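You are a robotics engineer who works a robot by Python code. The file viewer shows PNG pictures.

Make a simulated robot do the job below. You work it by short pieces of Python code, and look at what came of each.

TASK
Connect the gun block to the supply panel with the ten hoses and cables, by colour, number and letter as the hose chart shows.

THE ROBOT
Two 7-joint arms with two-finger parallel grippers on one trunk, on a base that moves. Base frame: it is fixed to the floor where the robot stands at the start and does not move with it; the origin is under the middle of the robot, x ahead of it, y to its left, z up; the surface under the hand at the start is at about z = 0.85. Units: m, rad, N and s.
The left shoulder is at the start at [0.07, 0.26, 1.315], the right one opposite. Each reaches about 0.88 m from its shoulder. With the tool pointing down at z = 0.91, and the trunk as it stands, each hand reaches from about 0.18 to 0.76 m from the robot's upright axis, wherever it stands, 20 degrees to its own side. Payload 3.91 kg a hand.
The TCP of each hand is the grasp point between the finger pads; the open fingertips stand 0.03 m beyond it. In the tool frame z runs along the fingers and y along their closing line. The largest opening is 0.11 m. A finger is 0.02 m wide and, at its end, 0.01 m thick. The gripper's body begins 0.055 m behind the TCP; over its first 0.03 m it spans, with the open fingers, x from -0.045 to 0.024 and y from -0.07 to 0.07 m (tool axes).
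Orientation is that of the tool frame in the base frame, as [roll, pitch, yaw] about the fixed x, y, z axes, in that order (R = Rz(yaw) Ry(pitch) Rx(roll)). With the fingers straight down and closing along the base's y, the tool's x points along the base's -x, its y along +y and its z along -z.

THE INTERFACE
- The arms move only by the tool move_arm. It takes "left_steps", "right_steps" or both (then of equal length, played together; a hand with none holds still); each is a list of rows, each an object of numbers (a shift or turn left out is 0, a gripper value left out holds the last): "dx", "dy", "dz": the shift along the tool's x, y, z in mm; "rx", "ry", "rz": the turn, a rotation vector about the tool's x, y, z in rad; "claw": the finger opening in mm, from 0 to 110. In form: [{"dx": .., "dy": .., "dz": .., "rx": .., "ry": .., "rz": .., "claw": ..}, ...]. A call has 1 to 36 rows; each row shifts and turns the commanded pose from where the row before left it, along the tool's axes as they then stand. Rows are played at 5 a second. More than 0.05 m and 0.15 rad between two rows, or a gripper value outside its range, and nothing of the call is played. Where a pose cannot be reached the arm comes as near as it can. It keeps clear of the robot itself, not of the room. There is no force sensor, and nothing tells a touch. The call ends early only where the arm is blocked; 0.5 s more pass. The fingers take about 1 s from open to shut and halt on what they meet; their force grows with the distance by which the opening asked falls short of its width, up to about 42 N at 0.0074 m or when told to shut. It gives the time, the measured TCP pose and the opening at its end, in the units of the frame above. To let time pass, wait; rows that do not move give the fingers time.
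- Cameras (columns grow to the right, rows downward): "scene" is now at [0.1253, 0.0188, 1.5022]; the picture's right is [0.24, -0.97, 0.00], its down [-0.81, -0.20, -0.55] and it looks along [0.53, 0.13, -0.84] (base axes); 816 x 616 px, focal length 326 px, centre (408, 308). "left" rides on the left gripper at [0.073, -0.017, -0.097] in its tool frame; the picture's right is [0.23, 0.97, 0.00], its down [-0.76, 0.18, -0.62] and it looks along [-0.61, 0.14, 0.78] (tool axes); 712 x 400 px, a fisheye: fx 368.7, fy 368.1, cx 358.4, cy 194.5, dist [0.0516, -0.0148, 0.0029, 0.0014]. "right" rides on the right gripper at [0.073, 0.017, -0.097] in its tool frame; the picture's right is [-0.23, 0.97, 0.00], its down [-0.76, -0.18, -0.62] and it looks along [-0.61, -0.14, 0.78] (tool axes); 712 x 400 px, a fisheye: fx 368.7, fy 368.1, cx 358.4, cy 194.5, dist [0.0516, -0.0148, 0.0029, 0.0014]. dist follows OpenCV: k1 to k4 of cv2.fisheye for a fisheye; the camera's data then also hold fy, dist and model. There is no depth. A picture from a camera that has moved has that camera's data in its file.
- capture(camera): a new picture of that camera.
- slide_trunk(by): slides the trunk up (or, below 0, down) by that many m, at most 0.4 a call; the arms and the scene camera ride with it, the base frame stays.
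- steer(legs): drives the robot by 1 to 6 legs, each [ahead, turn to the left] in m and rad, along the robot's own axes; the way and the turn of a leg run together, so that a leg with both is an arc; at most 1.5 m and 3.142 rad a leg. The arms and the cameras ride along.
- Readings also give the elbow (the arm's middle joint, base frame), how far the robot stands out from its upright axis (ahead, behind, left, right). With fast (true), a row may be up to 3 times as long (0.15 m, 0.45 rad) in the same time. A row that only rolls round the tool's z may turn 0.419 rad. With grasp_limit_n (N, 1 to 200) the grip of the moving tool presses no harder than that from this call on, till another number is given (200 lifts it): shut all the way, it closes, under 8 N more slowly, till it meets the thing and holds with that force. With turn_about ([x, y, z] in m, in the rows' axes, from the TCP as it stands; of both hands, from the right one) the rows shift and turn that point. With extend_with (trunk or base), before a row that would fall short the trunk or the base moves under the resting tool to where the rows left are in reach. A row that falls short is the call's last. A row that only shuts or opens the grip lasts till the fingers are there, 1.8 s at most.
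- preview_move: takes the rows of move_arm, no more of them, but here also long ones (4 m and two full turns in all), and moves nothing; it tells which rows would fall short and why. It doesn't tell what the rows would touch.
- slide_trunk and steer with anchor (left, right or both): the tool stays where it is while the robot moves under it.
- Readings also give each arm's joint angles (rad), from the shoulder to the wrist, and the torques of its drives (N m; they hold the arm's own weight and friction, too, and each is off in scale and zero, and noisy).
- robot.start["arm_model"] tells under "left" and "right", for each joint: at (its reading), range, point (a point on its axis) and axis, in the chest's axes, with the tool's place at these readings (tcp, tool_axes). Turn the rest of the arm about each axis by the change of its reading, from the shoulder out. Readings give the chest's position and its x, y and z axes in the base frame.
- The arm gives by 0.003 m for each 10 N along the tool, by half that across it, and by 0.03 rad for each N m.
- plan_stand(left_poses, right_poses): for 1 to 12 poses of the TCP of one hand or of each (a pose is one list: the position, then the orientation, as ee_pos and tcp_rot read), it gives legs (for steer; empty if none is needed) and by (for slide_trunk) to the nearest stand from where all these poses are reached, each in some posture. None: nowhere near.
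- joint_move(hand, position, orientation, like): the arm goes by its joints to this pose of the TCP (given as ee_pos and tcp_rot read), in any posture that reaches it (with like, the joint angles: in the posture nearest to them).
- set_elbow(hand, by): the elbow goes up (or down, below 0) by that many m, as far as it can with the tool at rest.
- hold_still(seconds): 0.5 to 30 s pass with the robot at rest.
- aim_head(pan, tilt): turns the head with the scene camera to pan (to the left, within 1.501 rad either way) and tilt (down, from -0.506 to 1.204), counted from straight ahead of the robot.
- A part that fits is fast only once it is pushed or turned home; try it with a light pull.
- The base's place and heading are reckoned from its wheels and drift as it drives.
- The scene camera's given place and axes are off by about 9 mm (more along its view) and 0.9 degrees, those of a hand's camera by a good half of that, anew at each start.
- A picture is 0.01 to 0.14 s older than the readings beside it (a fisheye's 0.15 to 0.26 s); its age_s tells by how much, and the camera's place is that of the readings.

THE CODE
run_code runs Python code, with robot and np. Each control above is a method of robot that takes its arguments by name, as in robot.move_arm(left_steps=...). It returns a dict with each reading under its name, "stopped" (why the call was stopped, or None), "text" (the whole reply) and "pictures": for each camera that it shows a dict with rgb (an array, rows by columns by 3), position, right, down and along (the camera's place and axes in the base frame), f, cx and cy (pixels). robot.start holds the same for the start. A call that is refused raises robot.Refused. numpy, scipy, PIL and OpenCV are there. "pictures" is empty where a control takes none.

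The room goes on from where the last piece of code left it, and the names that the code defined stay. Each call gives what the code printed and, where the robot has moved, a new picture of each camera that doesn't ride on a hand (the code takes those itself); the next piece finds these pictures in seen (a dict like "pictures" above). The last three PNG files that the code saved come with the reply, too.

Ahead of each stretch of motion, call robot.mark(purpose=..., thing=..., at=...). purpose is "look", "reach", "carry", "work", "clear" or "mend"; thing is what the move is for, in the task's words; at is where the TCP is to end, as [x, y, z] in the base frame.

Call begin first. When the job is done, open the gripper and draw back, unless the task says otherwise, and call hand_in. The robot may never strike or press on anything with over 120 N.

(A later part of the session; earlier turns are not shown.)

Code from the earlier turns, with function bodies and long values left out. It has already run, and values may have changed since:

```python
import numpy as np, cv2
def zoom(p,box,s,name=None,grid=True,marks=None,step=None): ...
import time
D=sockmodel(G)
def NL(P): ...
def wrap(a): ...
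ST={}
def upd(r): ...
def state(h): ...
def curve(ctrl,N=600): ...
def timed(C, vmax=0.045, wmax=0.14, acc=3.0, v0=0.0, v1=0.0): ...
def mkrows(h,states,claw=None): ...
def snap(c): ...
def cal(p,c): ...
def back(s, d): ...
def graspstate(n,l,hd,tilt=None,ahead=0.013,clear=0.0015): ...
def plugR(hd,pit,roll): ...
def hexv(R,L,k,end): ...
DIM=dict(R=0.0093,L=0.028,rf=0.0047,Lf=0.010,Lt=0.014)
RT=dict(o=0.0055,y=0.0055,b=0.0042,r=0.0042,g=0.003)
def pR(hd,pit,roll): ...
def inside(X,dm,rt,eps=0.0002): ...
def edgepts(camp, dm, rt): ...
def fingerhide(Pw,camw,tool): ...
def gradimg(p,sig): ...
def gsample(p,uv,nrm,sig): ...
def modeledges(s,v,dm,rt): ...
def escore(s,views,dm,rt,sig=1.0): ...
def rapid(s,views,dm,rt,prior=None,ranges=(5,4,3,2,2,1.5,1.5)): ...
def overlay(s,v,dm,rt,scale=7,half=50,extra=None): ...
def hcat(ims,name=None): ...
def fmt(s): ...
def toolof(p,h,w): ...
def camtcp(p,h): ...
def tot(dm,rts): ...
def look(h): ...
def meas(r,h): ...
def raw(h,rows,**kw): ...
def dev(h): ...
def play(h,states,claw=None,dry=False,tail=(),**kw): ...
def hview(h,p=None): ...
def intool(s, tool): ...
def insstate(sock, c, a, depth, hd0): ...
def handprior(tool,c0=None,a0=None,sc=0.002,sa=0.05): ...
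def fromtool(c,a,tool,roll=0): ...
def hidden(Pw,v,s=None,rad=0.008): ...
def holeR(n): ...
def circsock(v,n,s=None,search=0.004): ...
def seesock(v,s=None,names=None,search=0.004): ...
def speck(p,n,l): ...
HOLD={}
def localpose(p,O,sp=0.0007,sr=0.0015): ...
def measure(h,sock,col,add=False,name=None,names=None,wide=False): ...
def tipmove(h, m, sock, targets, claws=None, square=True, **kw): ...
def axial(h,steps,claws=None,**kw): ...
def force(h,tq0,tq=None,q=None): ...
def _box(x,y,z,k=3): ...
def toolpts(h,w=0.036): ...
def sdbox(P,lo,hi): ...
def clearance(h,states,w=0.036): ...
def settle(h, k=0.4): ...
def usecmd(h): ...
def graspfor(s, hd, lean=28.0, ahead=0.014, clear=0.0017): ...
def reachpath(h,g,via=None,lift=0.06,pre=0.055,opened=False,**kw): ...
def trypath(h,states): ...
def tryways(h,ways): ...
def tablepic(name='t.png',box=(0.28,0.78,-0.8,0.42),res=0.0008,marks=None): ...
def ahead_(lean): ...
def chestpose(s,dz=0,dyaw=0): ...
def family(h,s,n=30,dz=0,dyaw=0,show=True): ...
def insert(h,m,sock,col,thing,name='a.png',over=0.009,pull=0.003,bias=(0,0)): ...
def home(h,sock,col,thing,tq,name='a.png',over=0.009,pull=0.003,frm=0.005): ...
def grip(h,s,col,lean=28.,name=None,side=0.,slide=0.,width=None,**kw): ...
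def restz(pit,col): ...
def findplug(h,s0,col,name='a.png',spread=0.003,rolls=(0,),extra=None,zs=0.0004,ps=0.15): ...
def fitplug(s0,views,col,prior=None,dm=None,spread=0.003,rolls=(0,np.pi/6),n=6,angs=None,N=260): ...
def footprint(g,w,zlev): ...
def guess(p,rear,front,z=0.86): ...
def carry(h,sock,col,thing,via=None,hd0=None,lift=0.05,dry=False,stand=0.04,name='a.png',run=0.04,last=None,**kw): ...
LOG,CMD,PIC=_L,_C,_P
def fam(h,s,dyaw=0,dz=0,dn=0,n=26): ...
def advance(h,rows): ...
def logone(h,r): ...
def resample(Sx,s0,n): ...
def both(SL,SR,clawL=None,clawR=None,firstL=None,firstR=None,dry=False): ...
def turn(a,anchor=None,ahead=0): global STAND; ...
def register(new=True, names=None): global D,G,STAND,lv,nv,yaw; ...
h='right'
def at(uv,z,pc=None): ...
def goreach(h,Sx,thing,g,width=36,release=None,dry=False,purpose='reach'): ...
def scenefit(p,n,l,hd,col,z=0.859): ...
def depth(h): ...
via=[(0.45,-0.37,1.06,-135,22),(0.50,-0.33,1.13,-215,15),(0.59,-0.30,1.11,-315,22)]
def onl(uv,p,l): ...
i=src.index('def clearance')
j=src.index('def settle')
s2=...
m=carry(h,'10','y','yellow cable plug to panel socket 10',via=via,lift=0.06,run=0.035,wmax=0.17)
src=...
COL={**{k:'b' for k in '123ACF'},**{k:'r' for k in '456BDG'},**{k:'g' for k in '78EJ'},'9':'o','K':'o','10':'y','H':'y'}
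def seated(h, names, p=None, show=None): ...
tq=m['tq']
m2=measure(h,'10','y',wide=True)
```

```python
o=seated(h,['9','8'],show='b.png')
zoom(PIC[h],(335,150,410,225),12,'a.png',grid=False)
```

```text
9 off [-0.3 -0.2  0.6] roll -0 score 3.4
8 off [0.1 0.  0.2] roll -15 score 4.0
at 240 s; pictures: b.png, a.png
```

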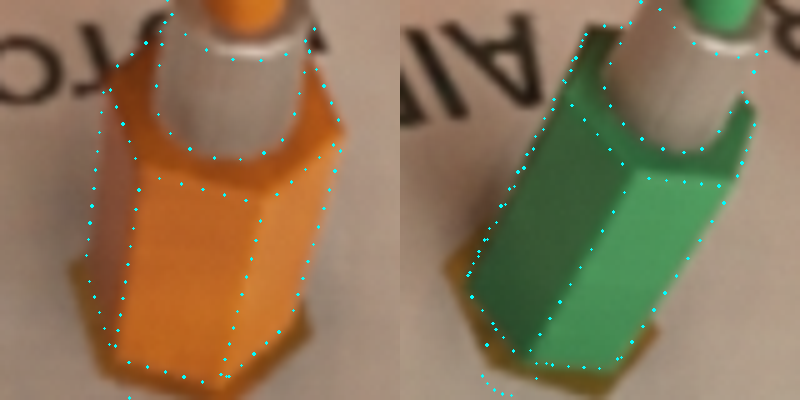

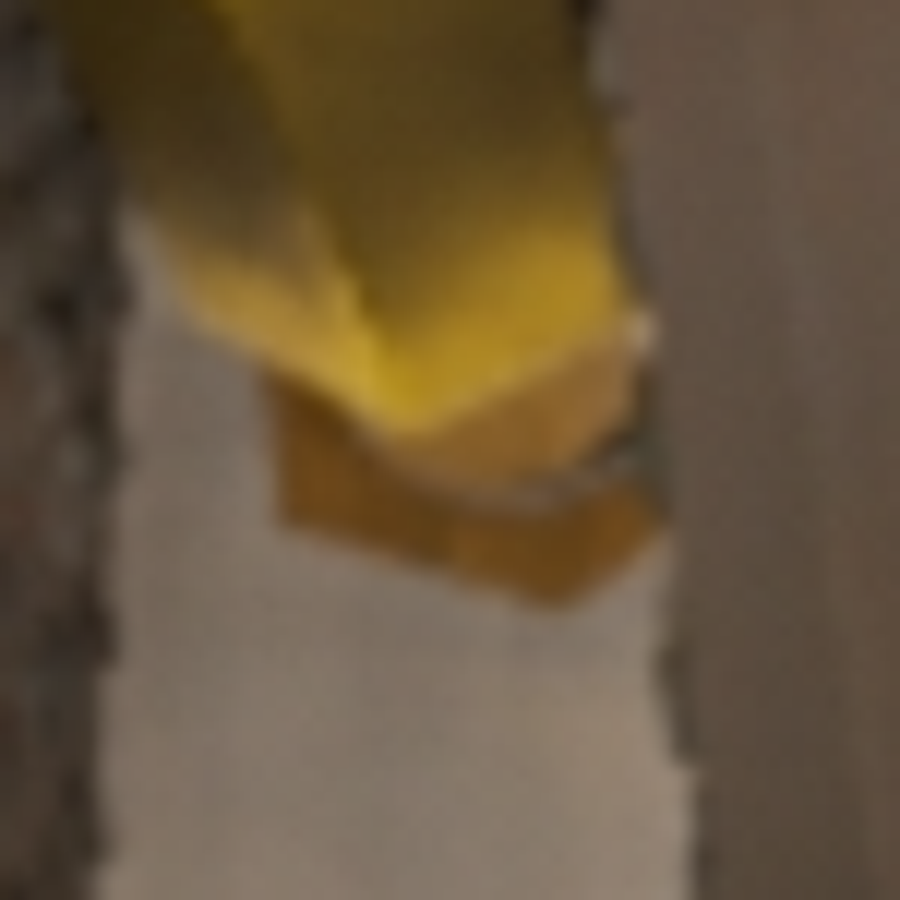

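```python
tq=m['tq']
axial(h,[(-0.001,0.0003,-0.0012),(0.0005,0.0002,-0.0008),(0.002,0,0),(0.0015,0,0)]); m1=measure(h,'10','y',name='a.png'); print(force(h,tq)); o=seated(h,['9','8'])
```

```text
t 240.6 stopped None read-cmd [-3.8 -0.5  0.6] cam-cmd [-3.   0.3  1.9] rot [ 1.7 -1.9  6.5] tq [11.55, -4.9, 7.42, -2.05, 1.04, -0.79, -0.05] grip 0.0172
sockets off l,z: 
in hand [-0.7  0.3 25.8] lean 25.8 side -0.0 | tip-socket [3.2 0.3 1.7] plug yaw,pitch,roll [-1.1  0.3 10.7] | pic corr [0. 0. 0. 0. 0. 0.]
[ 2.2  0.6 -1.3]
9 off [-0.3 -0.2  1. ] roll 0 score 3.4
8 off [-0.5 -0.3  0.9] roll -14 score 4.0
at 241 s; pictures: scene, a.png
```

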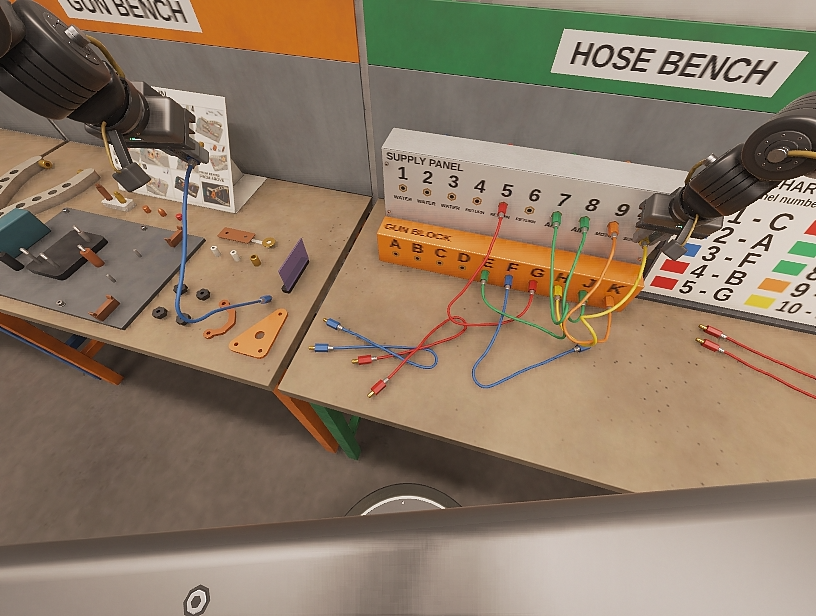

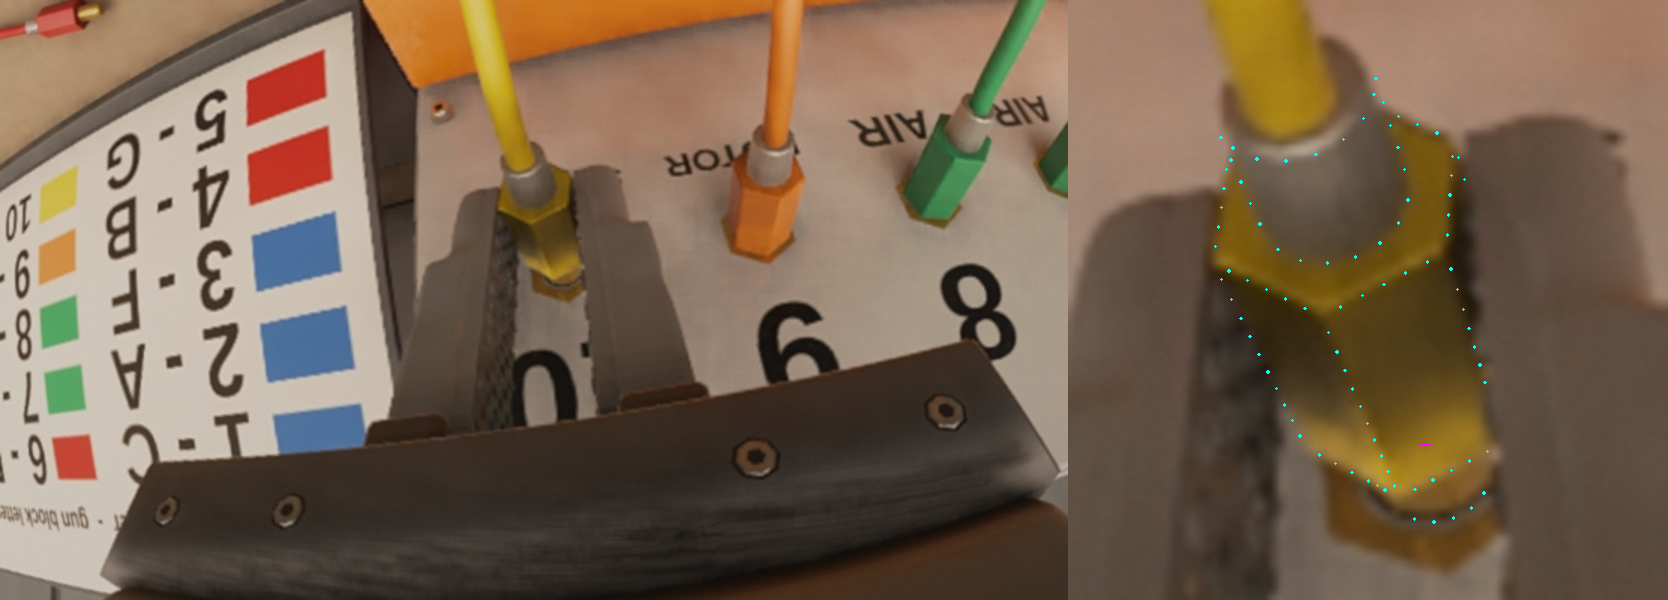

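```python
ok,m3=home(h,'10','y','the yellow plug',tq,pull=0.0035,frm=0.0055)
```

```text
t 241.9 stopped None read-cmd [-8.7  0.4  0.9] cam-cmd [-9.5 -0.5  1.5] rot [ 1.7 14.  -1. ] tq [14.3, -5.07, 9.64, -8.95, 3.3, -4.28, 0.03] grip 0.017
sockets off l,z: 
in hand [-0.7  0.3 25.7] lean 25.6 side -0.1 | tip-socket [13.6 -0.1  0.8] plug yaw,pitch,roll [-0.7 -0.5 10.6] | pic corr [0. 0. 0. 0. 0. 0.]
  pressed: force [22.8 -4.2 -4. ]
t 242.8 stopped None read-cmd [3.3 0.1 1.4] cam-cmd [ 2.6 -0.8  1.1] rot [ 2.2 -9.5  7.5] tq [10.84, -3.98, 6.34, 1.36, 0.11, 1.03, -0.02] grip 0.017
sockets off l,z: 
in hand [-0.8  0.3 25.7] lean 25.4 side 0.1 | tip-socket [13.9 -0.6  1.2] plug yaw,pitch,roll [-1.   1.1 11.3] | pic corr [0. 0. 0. 0. 0. 0.]
  pulled: force [-8.4  3.2  0.7]
HOLDS
at 243 s; pictures: scene, a.png
```

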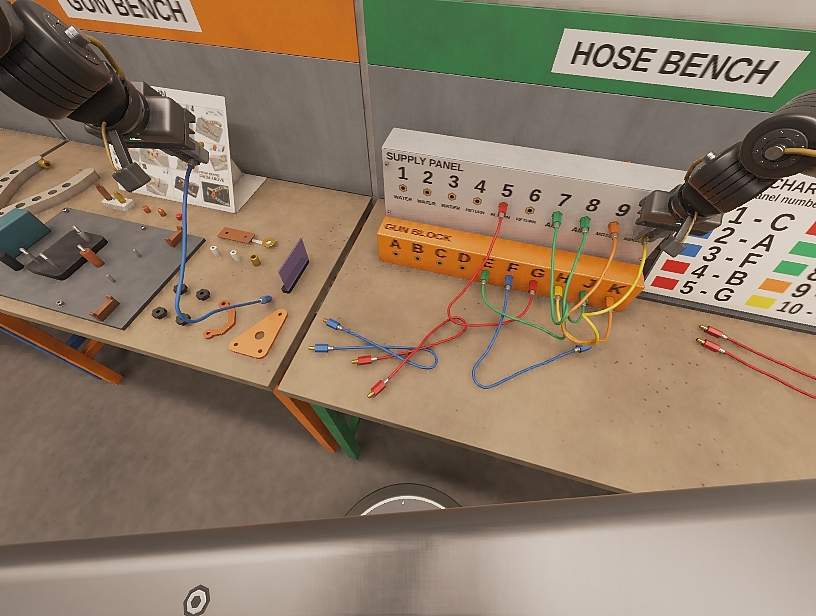

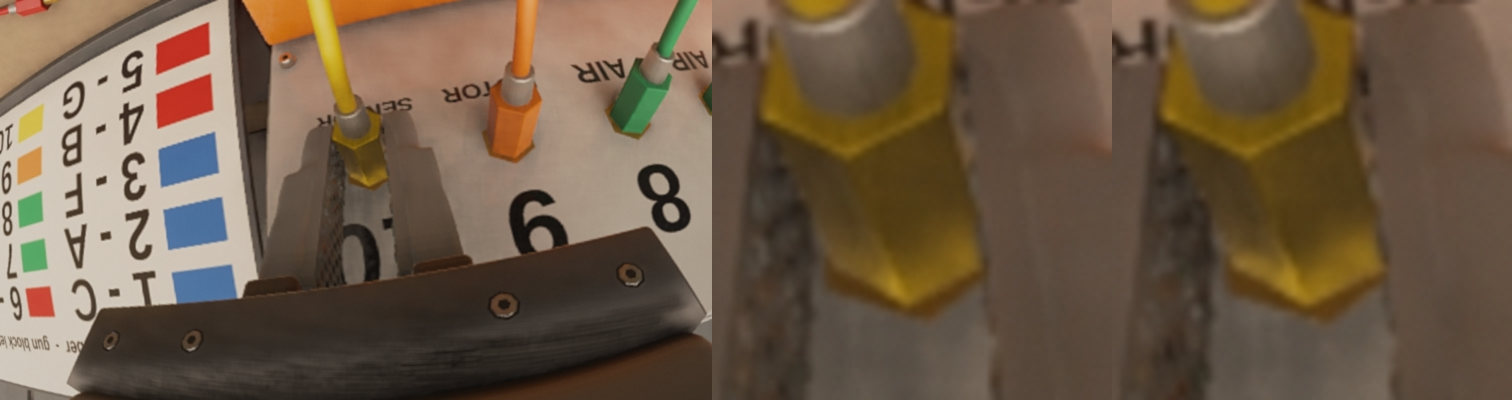

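```python
p=tablepic('t.png',box=(0.28,0.74,-0.34,0.40),res=0.0005)
zoom(p,(295,290,495,410),7,'a.png',grid=False)
```

```text
at 243 s; pictures: t.png, a.png
```

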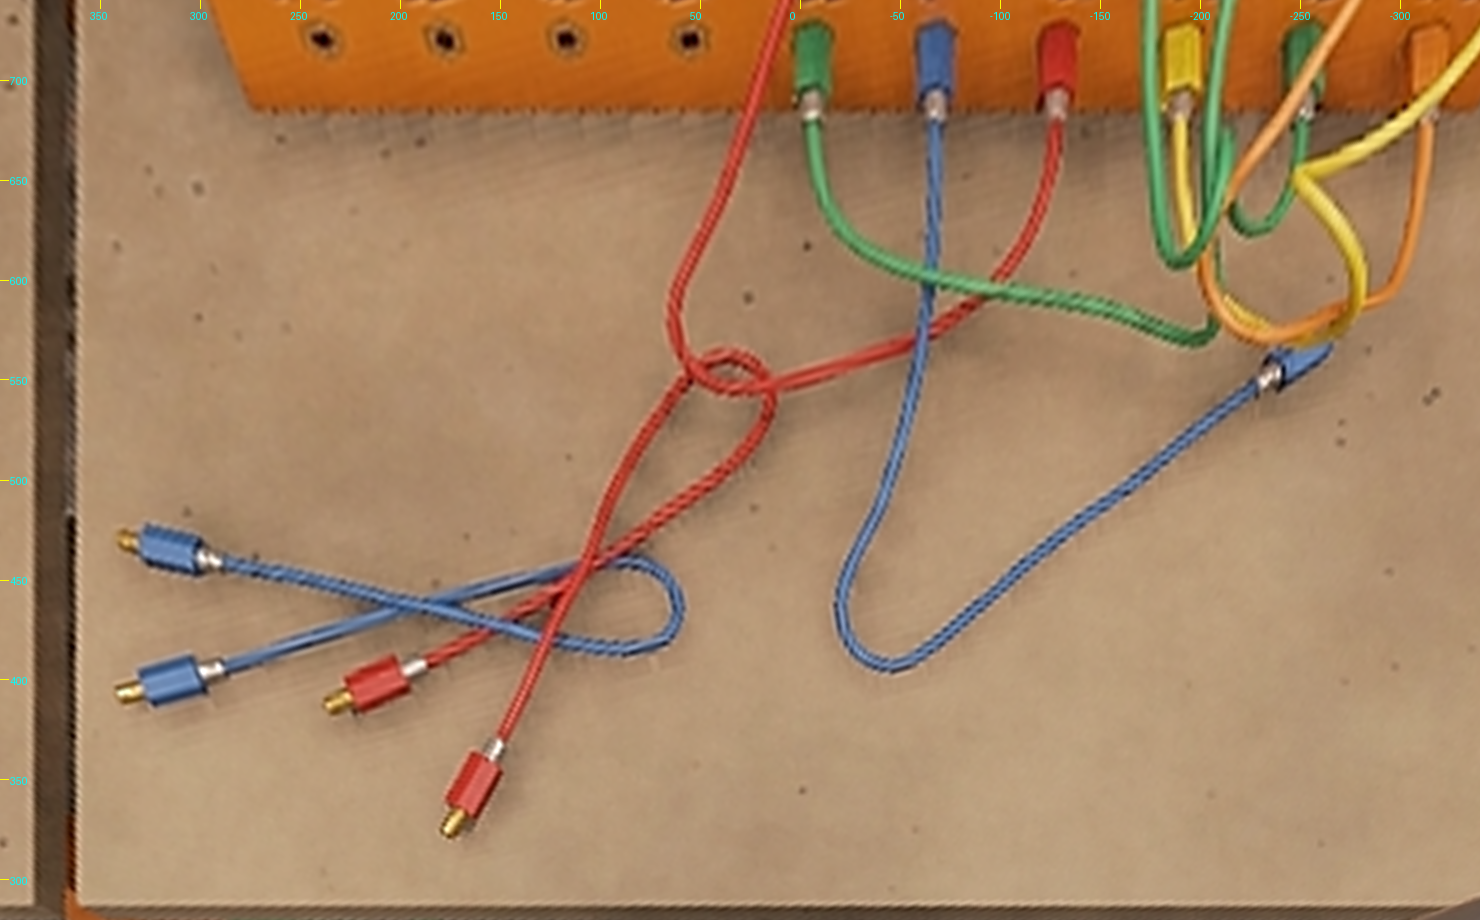

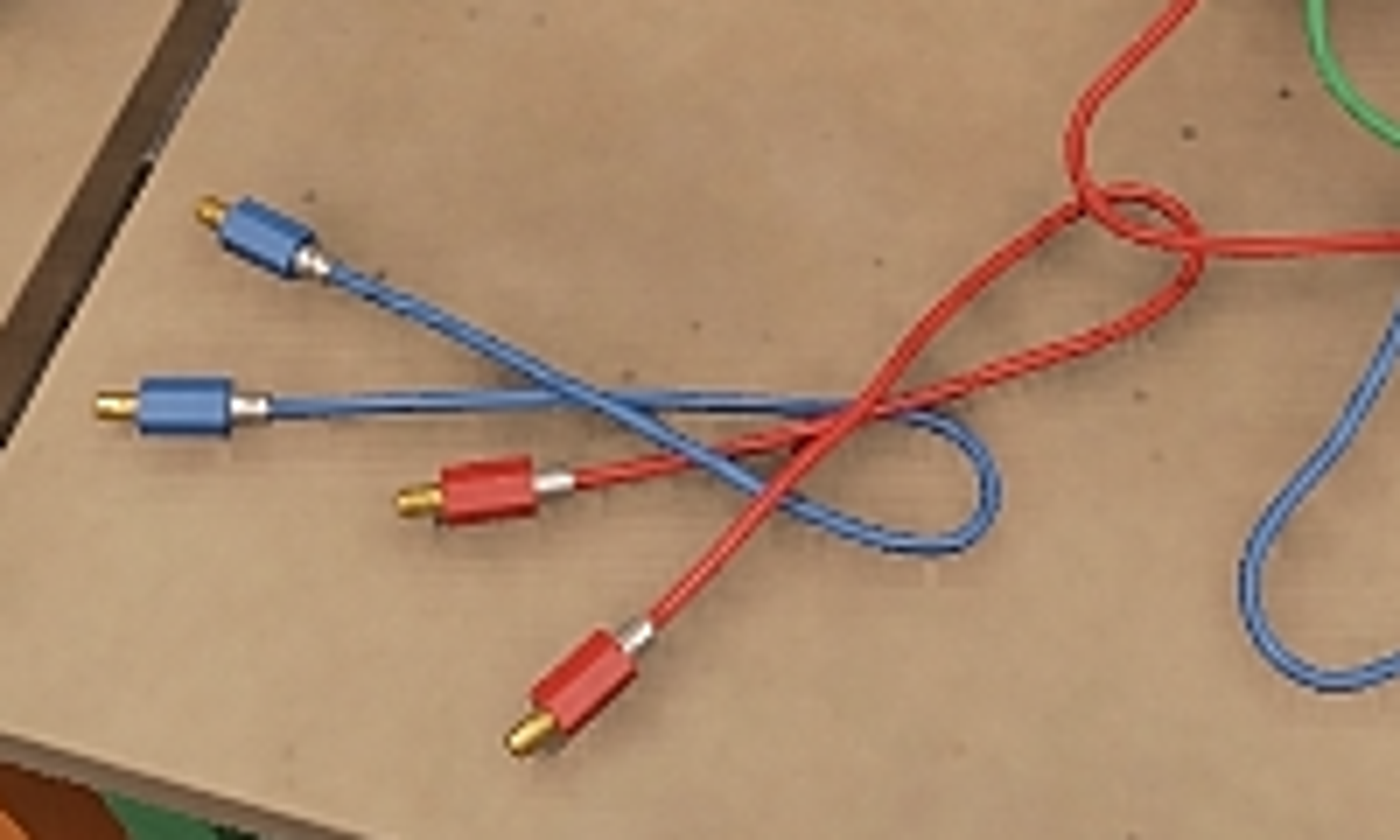

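```python
c0=np.array([-0.001,0,0.0265]); a0=np.array([-np.cos(np.radians(28)),0,np.sin(np.radians(28))])
print(ST['robot x, y, heading'])
for hh in ('right','left'):
    for dy in (0,-0.18,-0.35):
        print('==',hh,dy)
        for k in ['A','B','C','D','1','2','3','4','6']:
            s_=insstate(D[k],c0,a0,-0.009,-360 if hh=='right' else 0)
            print('  ',k,fam(hh,s_,dyaw=dy,n=14))
```

```text
[-0.0016, 0.0022, 0.75]
== right 0
   A n5 marg 0.22 [ 1.  -0.2 -0.8  0.7 -0.6 -1.2  1.6]
   B n7 marg 0.38 [ 0.9 -0.  -0.8  0.9 -0.9 -1.3  1.9]
   C n9 marg 0.47 [ 0.8  0.1 -0.6  1.2 -1.  -1.4  1.8]
   D n10 marg 0.45 [ 0.6  0.1 -0.4  1.4 -0.7 -1.6  1.4]
   1 n8 marg 0.16 [ 1.4 -0.2 -0.6  0.3 -0.7 -1.2  1.5]
   2 n4 marg 0.26 [ 1.  -0.1 -0.5  1.   0.1 -1.6  0.7]
   3 n6 marg 0.32 [ 1.  -0.1 -0.2  1.1 -0.9 -1.7  1.4]
   4 n2 marg 0.24 [ 0.9  0.  -0.4  1.4  0.2 -1.8  0.4]
   6 n3 marg 0.04 [ 1.9  0.5 -2.3  1.5 -0.9 -0.2  3. ]
== right -0.18
   A -
   B n4 marg 0.02 [ 1.2 -0.4 -1.3  0.3 -0.8 -0.8  2. ]
   C n10 marg 0.29 [ 1.1 -0.1 -1.1  0.8 -1.  -1.1  2. ]
   D n3 marg 0.18 [ 0.7 -0.2 -0.6  1.1  0.8 -1.4 -0. ]
   1 -
   2 n6 marg 0.02 [ 1.3 -0.4 -0.6  0.3 -0.4 -1.2  1.1]
   3 n3 marg 0.15 [ 1.1 -0.3 -0.5  0.9 -0.  -1.5  0.7]
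   4 n3 marg 0.26 [ 1.6 -0.1 -1.7  0.8 -1.2 -0.3  2.5]
   6 n7 marg 0.28 [ 0.8 -0.  -0.2  1.4 -0.3 -1.7  0.6]
== right -0.35
   A -
   B -
   C n8 marg 0.02 [ 1.  -0.4 -0.9  0.5 -0.5 -1.1  1.4]
   D n6 marg 0.20 [ 1.1 -0.2 -1.1  0.7 -0.9 -1.   1.9]
   1 -
   2 -
   3 -
   4 n7 marg 0.08 [ 1.3 -0.3 -0.6  0.5 -0.7 -1.3  1.3]
   6 n6 marg 0.31 [ 1.2 -0.1 -0.4  0.8 -1.1 -1.4  1.5]
== left 0
   A n7 marg 0.33 [ 1.1 -0.1 -1.1  0.7 -0.9 -0.7  1.5]
   B n6 marg 0.22 [ 1.1 -0.2 -1.1  0.6 -0.8 -0.7  1.5]
   C n6 marg 0.09 [ 1.1 -0.3 -1.   0.6 -0.7 -0.9  1.3]
   D -
   1 n7 marg 0.11 [ 1.4 -0.3 -0.5  0.2 -0.6 -1.   0.8]
   2 -
   3 -
   4 -
   6 -
== left -0.18
   A n4 marg 0.53 [ 1.3  0.2 -1.6  1.1 -0.9 -0.5  2.1]
   B n7 marg 0.48 [ 1.2  0.1 -1.5  1.  -1.  -0.6  2. ]
   C n4 marg 0.36 [ 1.  -0.  -0.9  1.  -0.9 -1.1  1.5]
   D n7 marg 0.24 [ 1.2 -0.2 -1.3  0.8 -1.  -0.7  2. ]
   1 n4 marg 0.27 [ 1.4  0.1 -1.   0.7 -1.2 -0.7  1.7]
   2 n5 marg 0.32 [ 1.5 -0.1 -1.5  0.6 -1.1 -0.3  2. ]
   3 n9 marg 0.20 [ 1.5 -0.2 -1.1  0.4 -1.1 -0.6  1.7]
   4 n5 marg 0.05 [ 1.1 -0.4 -0.4  0.7 -0.2 -1.4  0.6]
   6 -
== left -0.35
   A n4 marg 0.57 [ 1.4  0.5 -1.8  1.4 -0.9 -0.5  2.3]
   B n4 marg 0.14 [ 0.6 -0.3 -0.1  1.3  1.1 -1.3 -0.9]
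   C n6 marg 0.48 [ 1.4  0.2 -1.8  1.2 -1.  -0.5  2.5]
   D n7 marg 0.36 [ 1.   0.1 -1.1  1.1 -1.1 -1.   2. ]
   1 n6 marg 0.38 [ 1.6  0.4 -1.8  1.1 -1.1 -0.2  2.3]
   2 n6 marg 0.36 [ 1.6  0.3 -1.8  1.1 -1.1 -0.2  2.4]
   3 n7 marg 0.33 [ 1.  -0.1 -0.2  1.  -1.1 -1.6  1.2]
   4 n7 marg 0.31 [ 1.6 -0.  -1.7  0.8 -1.2 -0.2  2.4]
   6 n5 marg 0.08 [ 1.2 -0.3 -0.5  0.6 -0.6 -1.3  1.2]
at 243 s; pictures: none, as the robot has not moved
```

```python
s_r3a=scenefit(p,0.646,-0.523,69,'r'); s_r3b=scenefit(p,0.686,-0.538,69,'r')
for nm,s_ in (('r3a',s_r3a),('r3b',s_r3b)):
    g=graspfor(s_,np.degrees(s_[3])-360,28,ahead=ahead_(28),clear=0.0005); print(nm,g.round(3)); clearance(h,[g],0.026)
    for dy,dz in ((0,0),(0,-0.05),(0,-0.1),(0,-0.2),(-0.18,0),(-0.18,-0.1)): print('  ',dy,dz,fam(h,g,dyaw=dy,dz=dz))
    tryways(h,[(0.62,-0.36,1.10,-340,26),back(g,0.1),g])
```

```text
[ 643.9 -523.3  859. ] [60.8 -3.2 -1.6]
[ 684.9 -538.6  859. ] [62.7 -2.5 -1.1]
r3a [   0.638   -0.534    0.882 -299.163   24.834]
clear: fing-table 1mm@0, body-chart 31mm@0, body-chart2 68mm@0
   0 0 n11 marg 0.77 [ 1.1  1.3 -1.8  0.8 -0.7  0.7  0.7]
   0 -0.05 n9 marg 0.54 [ 1.4  1.4 -2.   1.  -0.7  0.6  0.7]
   0 -0.1 n13 marg 0.23 [-0.9  1.9 -0.1  1.2 -0.1  0.8  1.2]
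   0 -0.2 n13 marg 0.68 [-0.5  1.9 -0.1  1.2 -0.8  0.8  0.9]
   -0.18 0 n13 marg 0.53 [ 1.3  1.  -2.   0.7 -0.7  0.8  0.7]
   -0.18 -0.1 n9 marg 0.29 [ 1.7  1.1 -2.3  1.  -0.7  0.7  0.8]
   -> every row is in reach
r3b [   0.679   -0.55     0.882 -297.338   25.474]
clear: body-chart -11mm@0, fing-table 1mm@0, body-chart2 26mm@0
   0 0 n13 marg 0.43 [ 0.7  0.7  1.1  0.5 -0.1 -1.6 -1.8]
   0 -0.05 n13 marg 0.37 [ 0.7  0.8  1.2  0.4 -0.8 -1.6 -1.2]
   0 -0.1 n12 marg 0.37 [ 1.4  1.1 -2.   0.4 -1.1  0.9  0.3]
   0 -0.2 n14 marg 0.35 [-0.8  2.  -0.1  1.  -0.3  1.   1.1]
   -0.18 0 -
   -0.18 -0.1 n11 marg 0.25 [ 1.4  0.8 -2.3  0.3 -0.8  1.1  0.6]
   -> every row is in reach
at 243 s; pictures: scene
```

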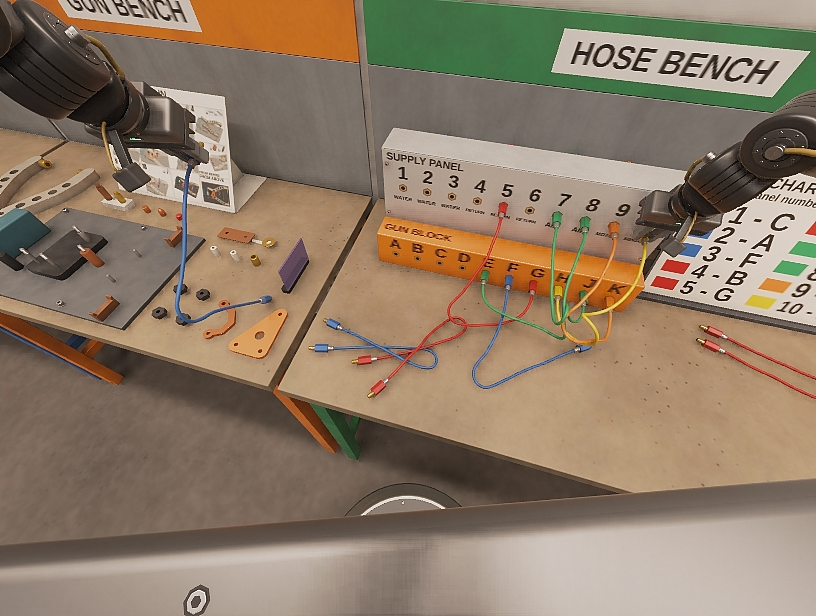

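```python
s_r3a[4]=0
g=graspfor(s_r3a,np.degrees(s_r3a[3])-360,28,ahead=ahead_(28),clear=0.0005)
Sx=reachpath(h,g,via=[(0.63,-0.40,1.10,-335,27)],lift=0.045,pre=0.055)
if goreach(h,Sx,'red hose plug (for socket D)',g,width=26,release=26):
    s=findplug(h,s_r3a,'r',rolls=(0,0.5),spread=0.004); s[5]=wrap(s[5]*6)/6
```

```text
clear: fing-table 1mm@12, fing-plug10 4mm@0, fing-panel 11mm@0
13 rows t 246.3 stopped None read-cmd [-2.2 -1.6 -0.6] cam-cmd [-2.3 -0.1 -1.7] rot [ 2.3 -4.   0.5] q [ 1.41  1.38 -2.16  0.94 -0.56  0.78  0.75] chest z 1.3165
plug [ 644.1 -522.7  856.7] [70.1 -0.2 -2.5] score 4.1 moved [ 0.2  0.6 -2.3] dz -1.2
at 246 s; pictures: scene, a.png
```

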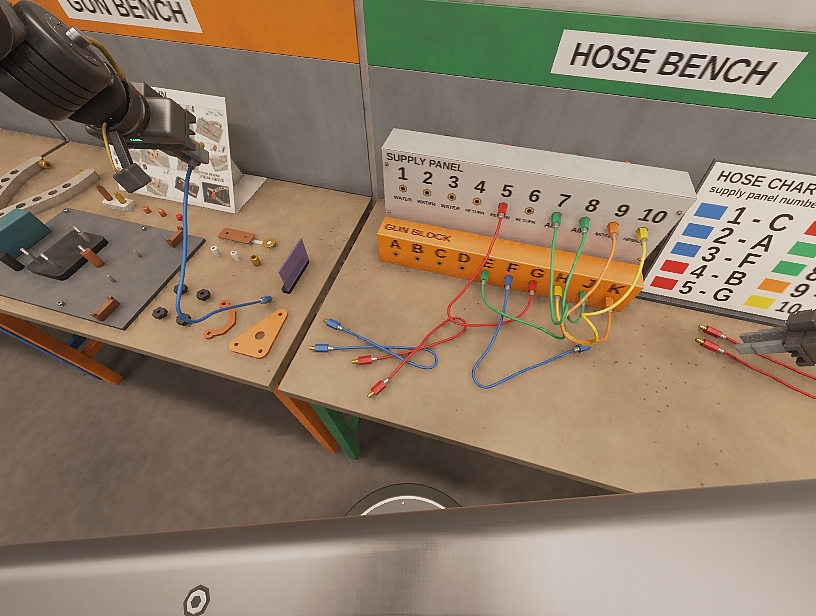

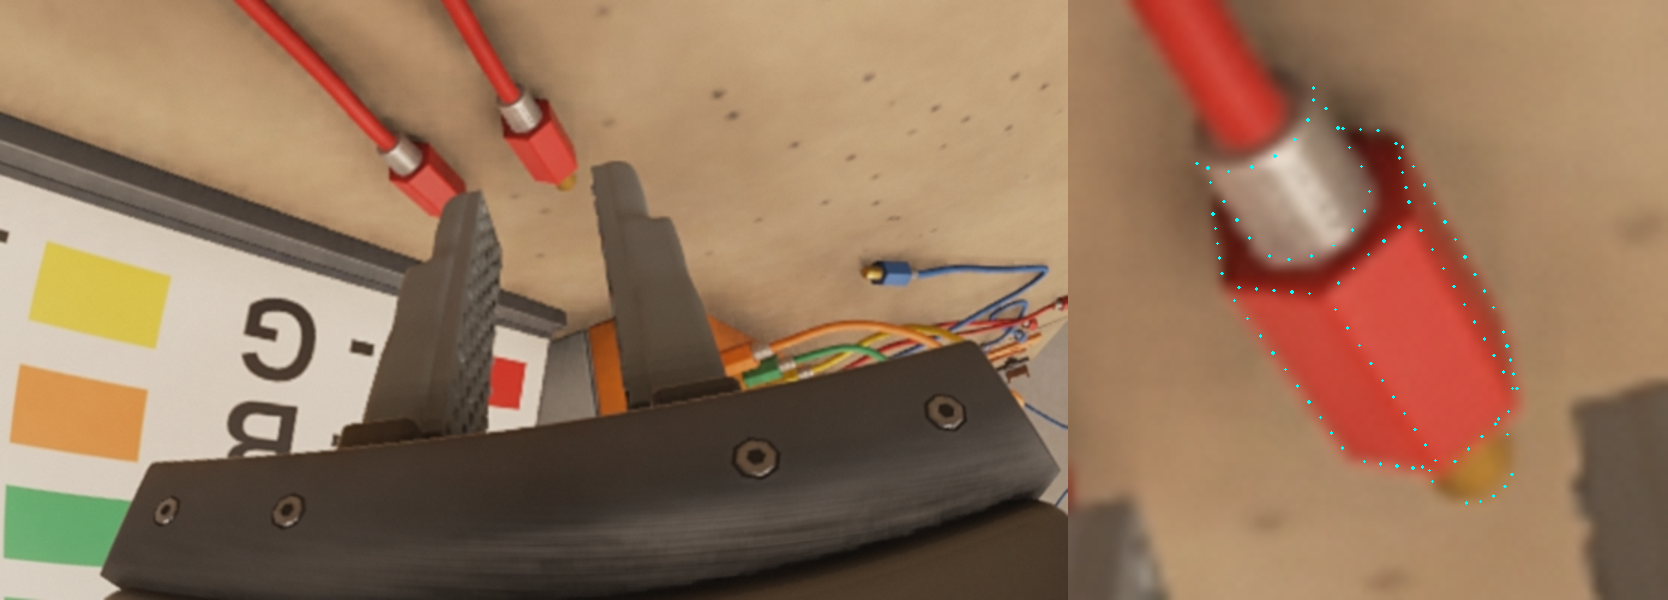

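```python
ok=grip(h,s,'r',lean=28,name='a.png'); print(ok)
last=[(-0.035,0.035,0.075),(-0.003,0.015,0.025)]
for via in [[(0.56,-0.55,1.15,-288,25),(0.47,-0.42,1.40,-285,28),(0.44,-0.10,1.40,-285,25),(0.45,0.04,1.28,-295,20),(0.52,0.08,1.12,-325,22)]]:
    Sx=carry(h,'D','r','red hose plug to socket D',via=via,lift=0.06,last=last,dry=True,vmax=0.047)
```

```text
right 7 rows t 248.2 stopped None at [ 638.6 -537.2  881.6] [-290.    27.8] err [-0.8 -1.4  0.8] grip 0.0174 q [ 1.18  1.2  -2.14  0.72 -0.4   0.94  0.73] chest z 1.3165 
    read-cmd [-1.7 -1.   0.8] cam-cmd [-2.  -1.1 -0.3] rot [ 0.4 -1.7  3.7]
in hand [-1.7 -0.2 28.1] lean 28.6 roll -3.7 planned [-1.1  0.  27.8] score 3.6 depth 8.3
True
clear: fing-block 7mm@34, body-chart 29mm@0, fing-plugE 31mm@34
   -> (row 4: joint 3, 5 at its end (1 is at the shoulder); short by 0.086 m and 0.0 rad; another posture of the arm reaches the last pose; with extend_with the robot looks for a place from which the rows a n rows 14
35 rows
at 248 s; pictures: scene, a.png
```

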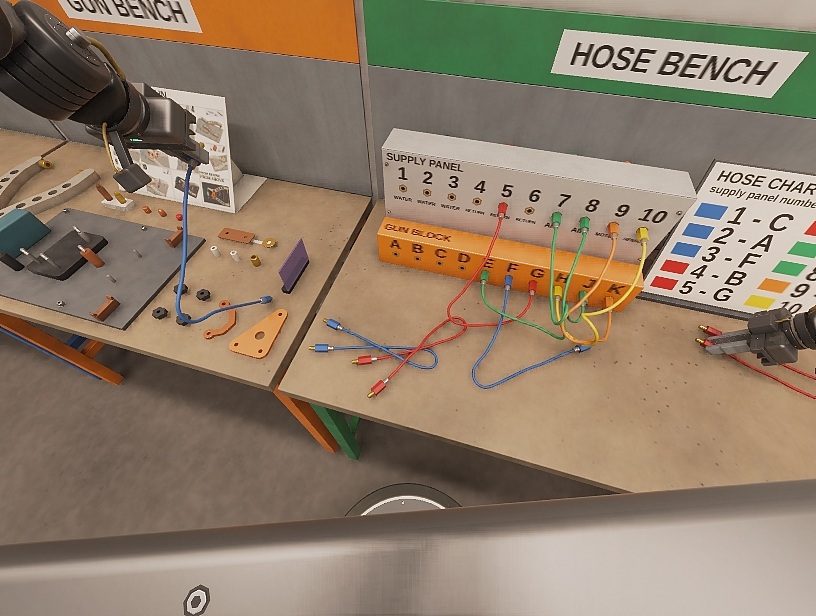

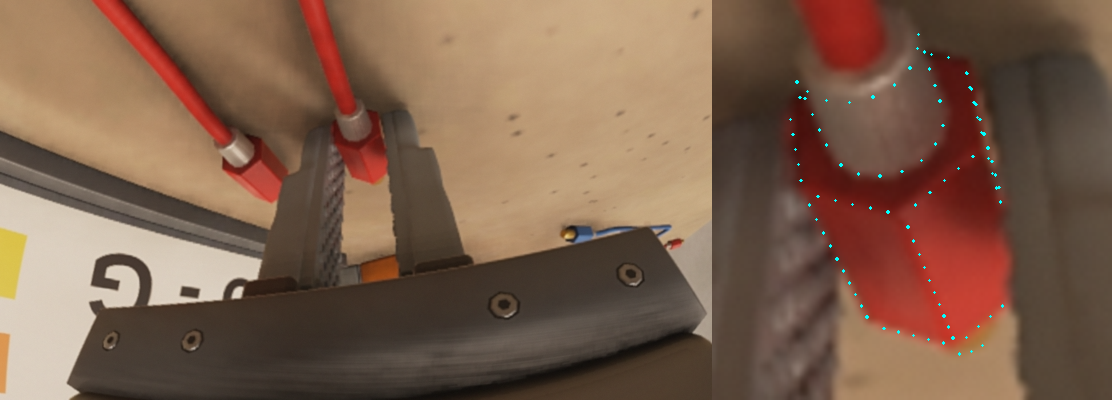

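```python
def okpath(h,states):
    usecmd(h); o=robot.preview_move(**{h+'_steps':mkrows(h,states)}); t=o['text']; i=t.find('(')
    return ('every row is in reach' in t), (t[i:i+70] if i>=0 else '')
c,a,roll=HOLD[h]; usecmd(h); s0=state(h); tg=insstate(D['D'],c,a,0.04,-360); u=s0.copy(); u[2]+=0.06
pre=[tg+np.r_[x,0,0] for x in last]
for hd1,t1,hd2,t2 in [(-290,35,-290,45),(-305,35,-310,45),(-275,35,-270,45),(-290,40,-290,55),(-320,35,-320,45)]:
    via=[(0.58,-0.52,1.15,hd1,t1),(0.52,-0.40,1.39,hd2,t2),(0.46,-0.08,1.39,-285,30),(0.45,0.04,1.28,-295,20),(0.52,0.08,1.12,-325,22)]
    Sx=timed(curve([s0,u]+[np.array(x,float) for x in via]+pre+[tg]),vmax=0.049,wmax=0.145)
    print(hd1,t1,hd2,t2,len(Sx),okpath(h,Sx[:36]))
```

```text
-290 35 -290 45 33 (False, '(row 7: joint 3, 5 at its end (1 is at the shoulder); short by 0.034 m')
-305 35 -310 45 33 (False, '(row 22: joint 2 at its end (1 is at the shoulder); short by 0.011 m a')
-275 35 -270 45 33 (False, '(row 7: joint 3, 5 at its end (1 is at the shoulder); short by 0.03 m ')
-290 40 -290 55 33 (False, '(row 7: joint 5 at its end (1 is at the shoulder); short by 0.033 m an')
-320 35 -320 45 33 (False, '(row 22: joint 2 at its end (1 is at the shoulder); short by 0.011 m a')
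at 248 s; pictures: scene
```

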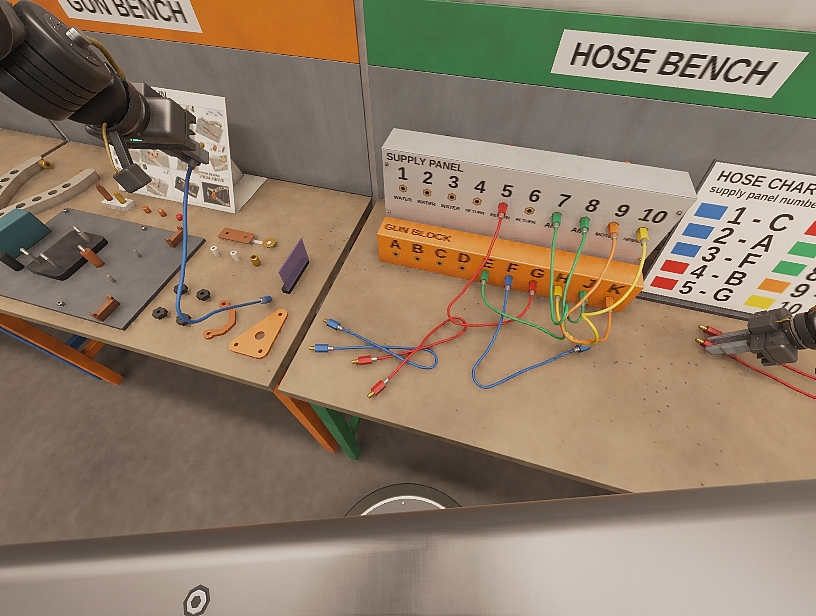

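```python
for v3,v4,v5 in [((0.46,-0.08,1.39,-290,42),(0.45,0.04,1.28,-295,32),(0.52,0.08,1.12,-325,25)),
                 ((0.44,-0.08,1.39,-280,40),(0.43,0.05,1.28,-285,28),(0.52,0.08,1.12,-320,22)),
                 ((0.46,-0.08,1.39,-300,40),(0.46,0.04,1.28,-305,30),(0.53,0.08,1.12,-335,26)),
                 ((0.44,-0.08,1.37,-285,35),(0.43,0.06,1.28,-290,30),(0.52,0.08,1.12,-325,26))]:
    via=[(0.58,-0.52,1.15,-305,35),(0.52,-0.40,1.38,-310,45),v3,v4,v5]
    Sx=timed(curve([s0,u]+[np.array(x,float) for x in via]+pre+[tg]),vmax=0.049,wmax=0.145)
    print(len(Sx),okpath(h,list(Sx[:34])+[insstate(D['D'],c,a,0.02,-360),insstate(D['D'],c,a,-0.009,-360)]))
```

```text
33 (False, '(row 23: joint 2 at its end (1 is at the shoulder); short by 0.021 m a')
34 (False, '(row 23: joint 2 at its end (1 is at the shoulder); short by 0.024 m a')
32 (False, '(row 23: joint 2 at its end (1 is at the shoulder); short by 0.047 m a')
33 (False, '(row 22: joint 2 at its end (1 is at the shoulder); short by 0.006 m a')
at 248 s; pictures: scene
```

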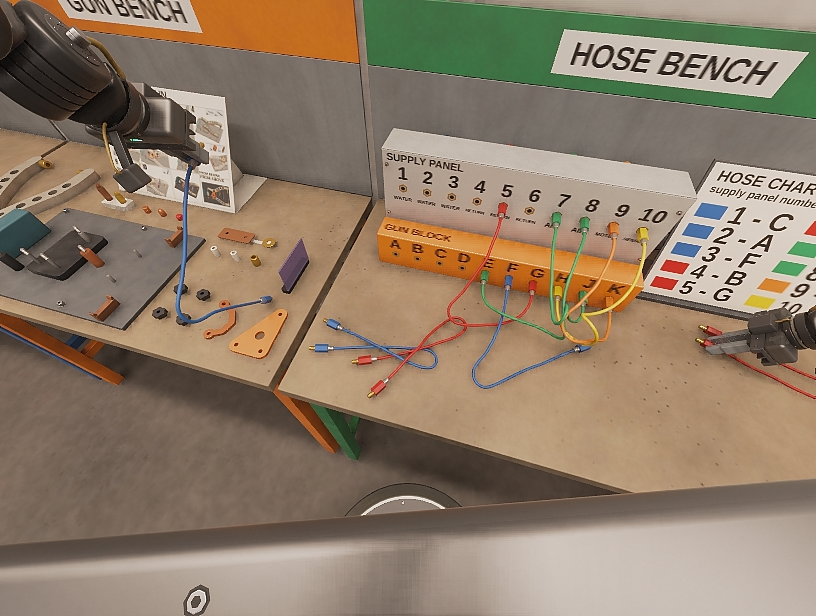

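```python
end=[insstate(D['D'],c,a,0.02,-360),insstate(D['D'],c,a,-0.009,-360)]
def test(via,pre_=pre,**kw):
    Sx=timed(curve([s0,u]+[np.array(x,float) for x in via]+pre_+[tg]),**{'vmax':0.049,'wmax':0.145,**kw}); r=okpath(h,list(Sx[:34])+end); print(len(Sx),r)
    if not r[0]:
        k=int(r[1].split()[1].strip(':')); print('    at',(list(Sx)+end)[k-1].round(2))
    return Sx
test([(0.50,-0.45,1.08,-295,28),(0.45,-0.15,1.12,-305,25),(0.50,0.08,1.10,-330,26)])
test([(0.58,-0.52,1.15,-305,35),(0.50,-0.40,1.33,-305,40),(0.44,-0.08,1.33,-280,25),(0.45,0.06,1.25,-285,20),(0.52,0.08,1.12,-325,24)])
test([(0.58,-0.52,1.15,-305,35),(0.50,-0.40,1.36,-300,42),(0.44,-0.08,1.36,-260,25),(0.43,0.06,1.27,-270,20),(0.52,0.08,1.12,-315,22)])
test([(0.53,-0.45,1.12,-295,28),(0.47,-0.25,1.27,-285,25),(0.42,-0.02,1.38,-272,30),(0.42,0.07,1.28,-280,24),(0.52,0.08,1.12,-320,22)])
```

```text
24 (False, '(row 11: joint 4 at its end (1 is at the shoulder); short by 0.006 m a')
    at [   0.47   -0.24    1.11 -302.29   25.98]
33 (False, '(row 21: joint 2 at its end (1 is at the shoulder); short by 0.011 m a')
    at [   0.45    0.04    1.26 -287.08   21.24]
35 (False, '(row 22: joint 2 at its end (1 is at the shoulder); short by 0.028 m a')
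    at [   0.45    0.05    1.25 -276.85   20.77]
32 (False, '(row 20: joint 2 at its end (1 is at the shoulder); short by 0.038 m a')
    at [   0.43    0.06    1.27 -284.68   24.39]
at 248 s; pictures: scene
```

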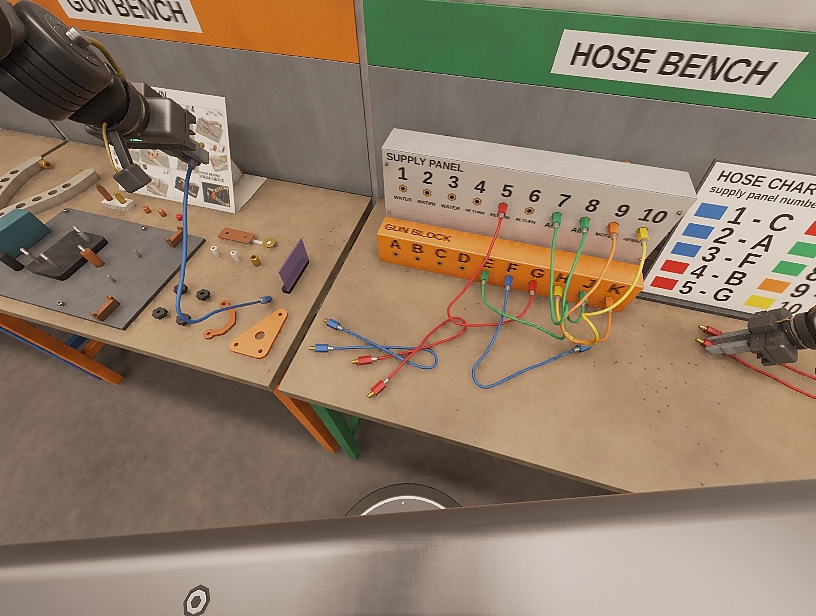

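```python
test([(0.53,-0.45,1.08,-295,26),(0.51,-0.15,1.12,-300,22),(0.53,0.08,1.10,-330,25)])
test([(0.53,-0.45,1.12,-295,26),(0.52,-0.20,1.25,-295,22),(0.52,0.04,1.25,-300,22),(0.55,0.08,1.10,-335,25)])
for via in [[(0.58,-0.52,1.15,-305,35),(0.52,-0.40,1.38,-310,45),(0.44,-0.08,1.38,-285,35),(0.43,0.06,1.28,-290,30)],
            [(0.58,-0.52,1.15,-305,35),(0.52,-0.40,1.38,-310,45),(0.44,-0.08,1.38,-285,35),(0.43,0.06,1.28,-290,30),(0.52,0.08,1.12,-325,26)],
            [(0.58,-0.52,1.15,-305,35),(0.52,-0.40,1.38,-310,45),(0.44,-0.08,1.38,-285,35),(0.43,0.06,1.28,-290,30),(0.52,0.08,1.12,-325,26),pre[0]]]:
    Sx=timed(curve([s0,u]+[np.array(x,float) for x in via]),vmax=0.049,wmax=0.145); print(len(Sx),okpath(h,Sx))
```

```text
24 (False, '(row 17: joint 5, 7 at its end (1 is at the shoulder); short by 0.004 ')
    at [   0.53    0.05    1.09 -328.38   24.9 ]
27 (False, '(row 18: joint 2 at its end (1 is at the shoulder); short by 0.03 m an')
    at [   0.53    0.05    1.2  -310.81   22.94]
24 (False, '(row 23: joint 2 at its end (1 is at the shoulder); short by 0.005 m a')
27 (False, '(row 23: joint 2 at its end (1 is at the shoulder); short by 0.046 m a')
32 (False, '(row 23: joint 2 at its end (1 is at the shoulder); short by 0.028 m a')
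at 248 s; pictures: scene
```

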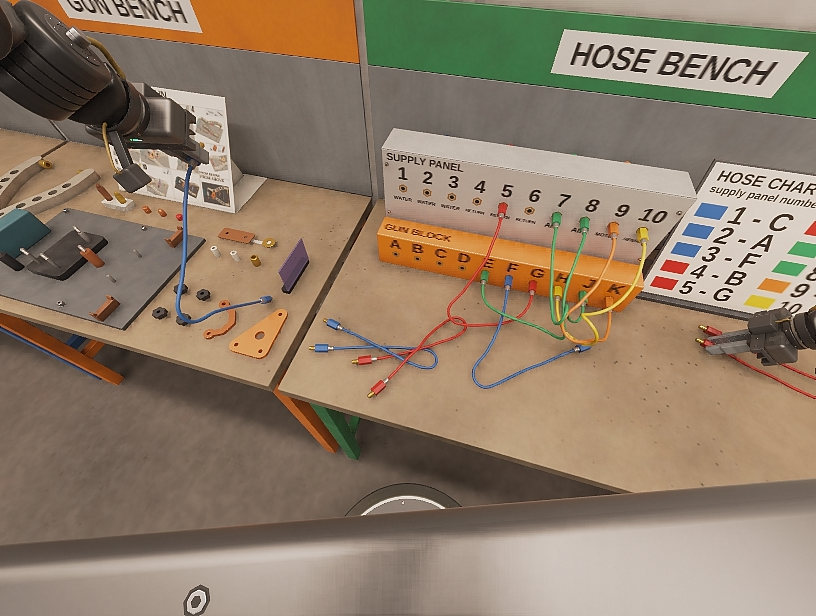

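```python
rng=np.random.default_rng(0); good=[]
t0=time.time()
for it in range(60):
    hi=rng.uniform(1.28,1.38)
    via=[(rng.uniform(.54,.60),-0.50,1.14,rng.uniform(-330,-300),rng.uniform(30,40)),
         (rng.uniform(.48,.56),-0.33,hi,rng.uniform(-335,-290),rng.uniform(30,55)),
         (rng.uniform(.44,.54),rng.uniform(-0.05,0.05),hi,rng.uniform(-330,-260),rng.uniform(25,55)),
         (rng.uniform(.50,.58),0.08,1.14,rng.uniform(-350,-290),rng.uniform(25,45))]
    Sx=timed(curve([s0,u]+[np.array(x,float) for x in via]+pre+[tg]),vmax=0.049,wmax=0.145)
    if len(Sx)>34: continue
    r=okpath(h,list(Sx)+end)
    if r[0]: good.append(via); print('OK',len(Sx),np.round(via,2).tolist())
    elif it<12: print(r[1][:40])
    if time.time()-t0>100: break
print(it,time.time()-t0)
```

```text
(row 23: joint 1, 2 at its end (1 is at 
(row 24: joint 1, 2 at its end (1 is at 
(row 23: joint 1, 2 at its end (1 is at 
(row 21: joint 2, 7 at its end (1 is at 
(row 21: joint 1, 2 at its end (1 is at 
(row 22: joint 1, 2 at its end (1 is at 
(row 24: joint 5, 7 at its end (1 is at 
(row 23: joint 1, 2 at its end (1 is at 
(row 17: joint 2, 4 at its end (1 is at 
(row 24: joint 1, 2 at its end (1 is at 
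(row 22: joint 1, 2 at its end (1 is at 
(row 23: joint 1, 2 at its end (1 is at 
59 32.12704825401306
at 248 s; pictures: scene
```

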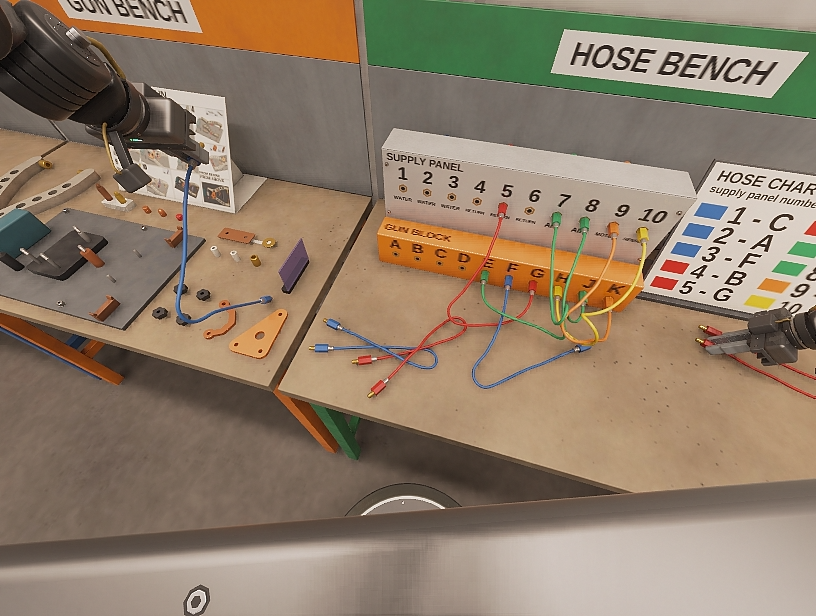

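```python
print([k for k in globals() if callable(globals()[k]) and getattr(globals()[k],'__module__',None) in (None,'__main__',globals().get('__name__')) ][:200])
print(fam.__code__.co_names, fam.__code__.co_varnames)
good=[]; t0=time.time()
for it in range(50):
    hi=rng.uniform(1.0,1.15)
    via=[(rng.uniform(.50,.56),-0.45,hi,rng.uniform(-330,-290),rng.uniform(25,40)),
         (rng.uniform(.46,.54),-0.15,hi,rng.uniform(-350,-290),rng.uniform(20,50)),
         (rng.uniform(.50,.58),0.08,rng.uniform(1.02,1.12),rng.uniform(-355,-300),rng.uniform(25,50))]
    Sx=timed(curve([s0,u]+[np.array(x,float) for x in via]+pre+[tg]),vmax=0.049,wmax=0.145)
    r=okpath(h,list(Sx)+end)
    if r[0]: good.append(via); print('OK',len(Sx),np.round(via,2).tolist())
    elif it<12: print(len(Sx),r[1][:40])
```

```text
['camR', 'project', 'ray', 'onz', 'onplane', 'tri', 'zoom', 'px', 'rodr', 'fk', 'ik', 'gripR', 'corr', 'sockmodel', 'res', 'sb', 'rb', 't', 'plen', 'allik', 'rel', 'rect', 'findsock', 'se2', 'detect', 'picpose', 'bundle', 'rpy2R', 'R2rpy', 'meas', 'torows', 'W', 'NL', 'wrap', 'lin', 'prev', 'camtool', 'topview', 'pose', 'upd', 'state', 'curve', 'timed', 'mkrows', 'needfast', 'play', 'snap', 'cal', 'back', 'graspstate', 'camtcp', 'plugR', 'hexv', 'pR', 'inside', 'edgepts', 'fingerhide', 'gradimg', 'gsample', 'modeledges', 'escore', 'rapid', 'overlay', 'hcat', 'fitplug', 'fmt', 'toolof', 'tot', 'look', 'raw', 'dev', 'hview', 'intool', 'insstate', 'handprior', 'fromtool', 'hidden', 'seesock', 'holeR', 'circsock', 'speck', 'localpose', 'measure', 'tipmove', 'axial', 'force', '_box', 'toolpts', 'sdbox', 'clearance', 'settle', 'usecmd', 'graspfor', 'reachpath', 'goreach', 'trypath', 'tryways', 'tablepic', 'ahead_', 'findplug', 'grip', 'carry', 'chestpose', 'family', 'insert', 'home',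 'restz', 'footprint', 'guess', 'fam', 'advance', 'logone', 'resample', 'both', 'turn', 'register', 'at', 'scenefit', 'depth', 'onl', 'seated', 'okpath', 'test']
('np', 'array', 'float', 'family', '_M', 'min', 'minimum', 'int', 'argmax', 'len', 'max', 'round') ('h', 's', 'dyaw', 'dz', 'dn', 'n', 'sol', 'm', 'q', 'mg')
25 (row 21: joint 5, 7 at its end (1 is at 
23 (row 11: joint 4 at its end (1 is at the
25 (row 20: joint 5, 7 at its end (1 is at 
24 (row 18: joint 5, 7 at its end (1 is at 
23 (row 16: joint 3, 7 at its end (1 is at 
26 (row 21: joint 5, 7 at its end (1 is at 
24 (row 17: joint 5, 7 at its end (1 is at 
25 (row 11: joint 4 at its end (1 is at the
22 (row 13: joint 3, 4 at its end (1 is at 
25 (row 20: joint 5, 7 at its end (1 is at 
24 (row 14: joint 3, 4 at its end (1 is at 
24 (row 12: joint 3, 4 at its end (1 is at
at 248 s; pictures: scene
```

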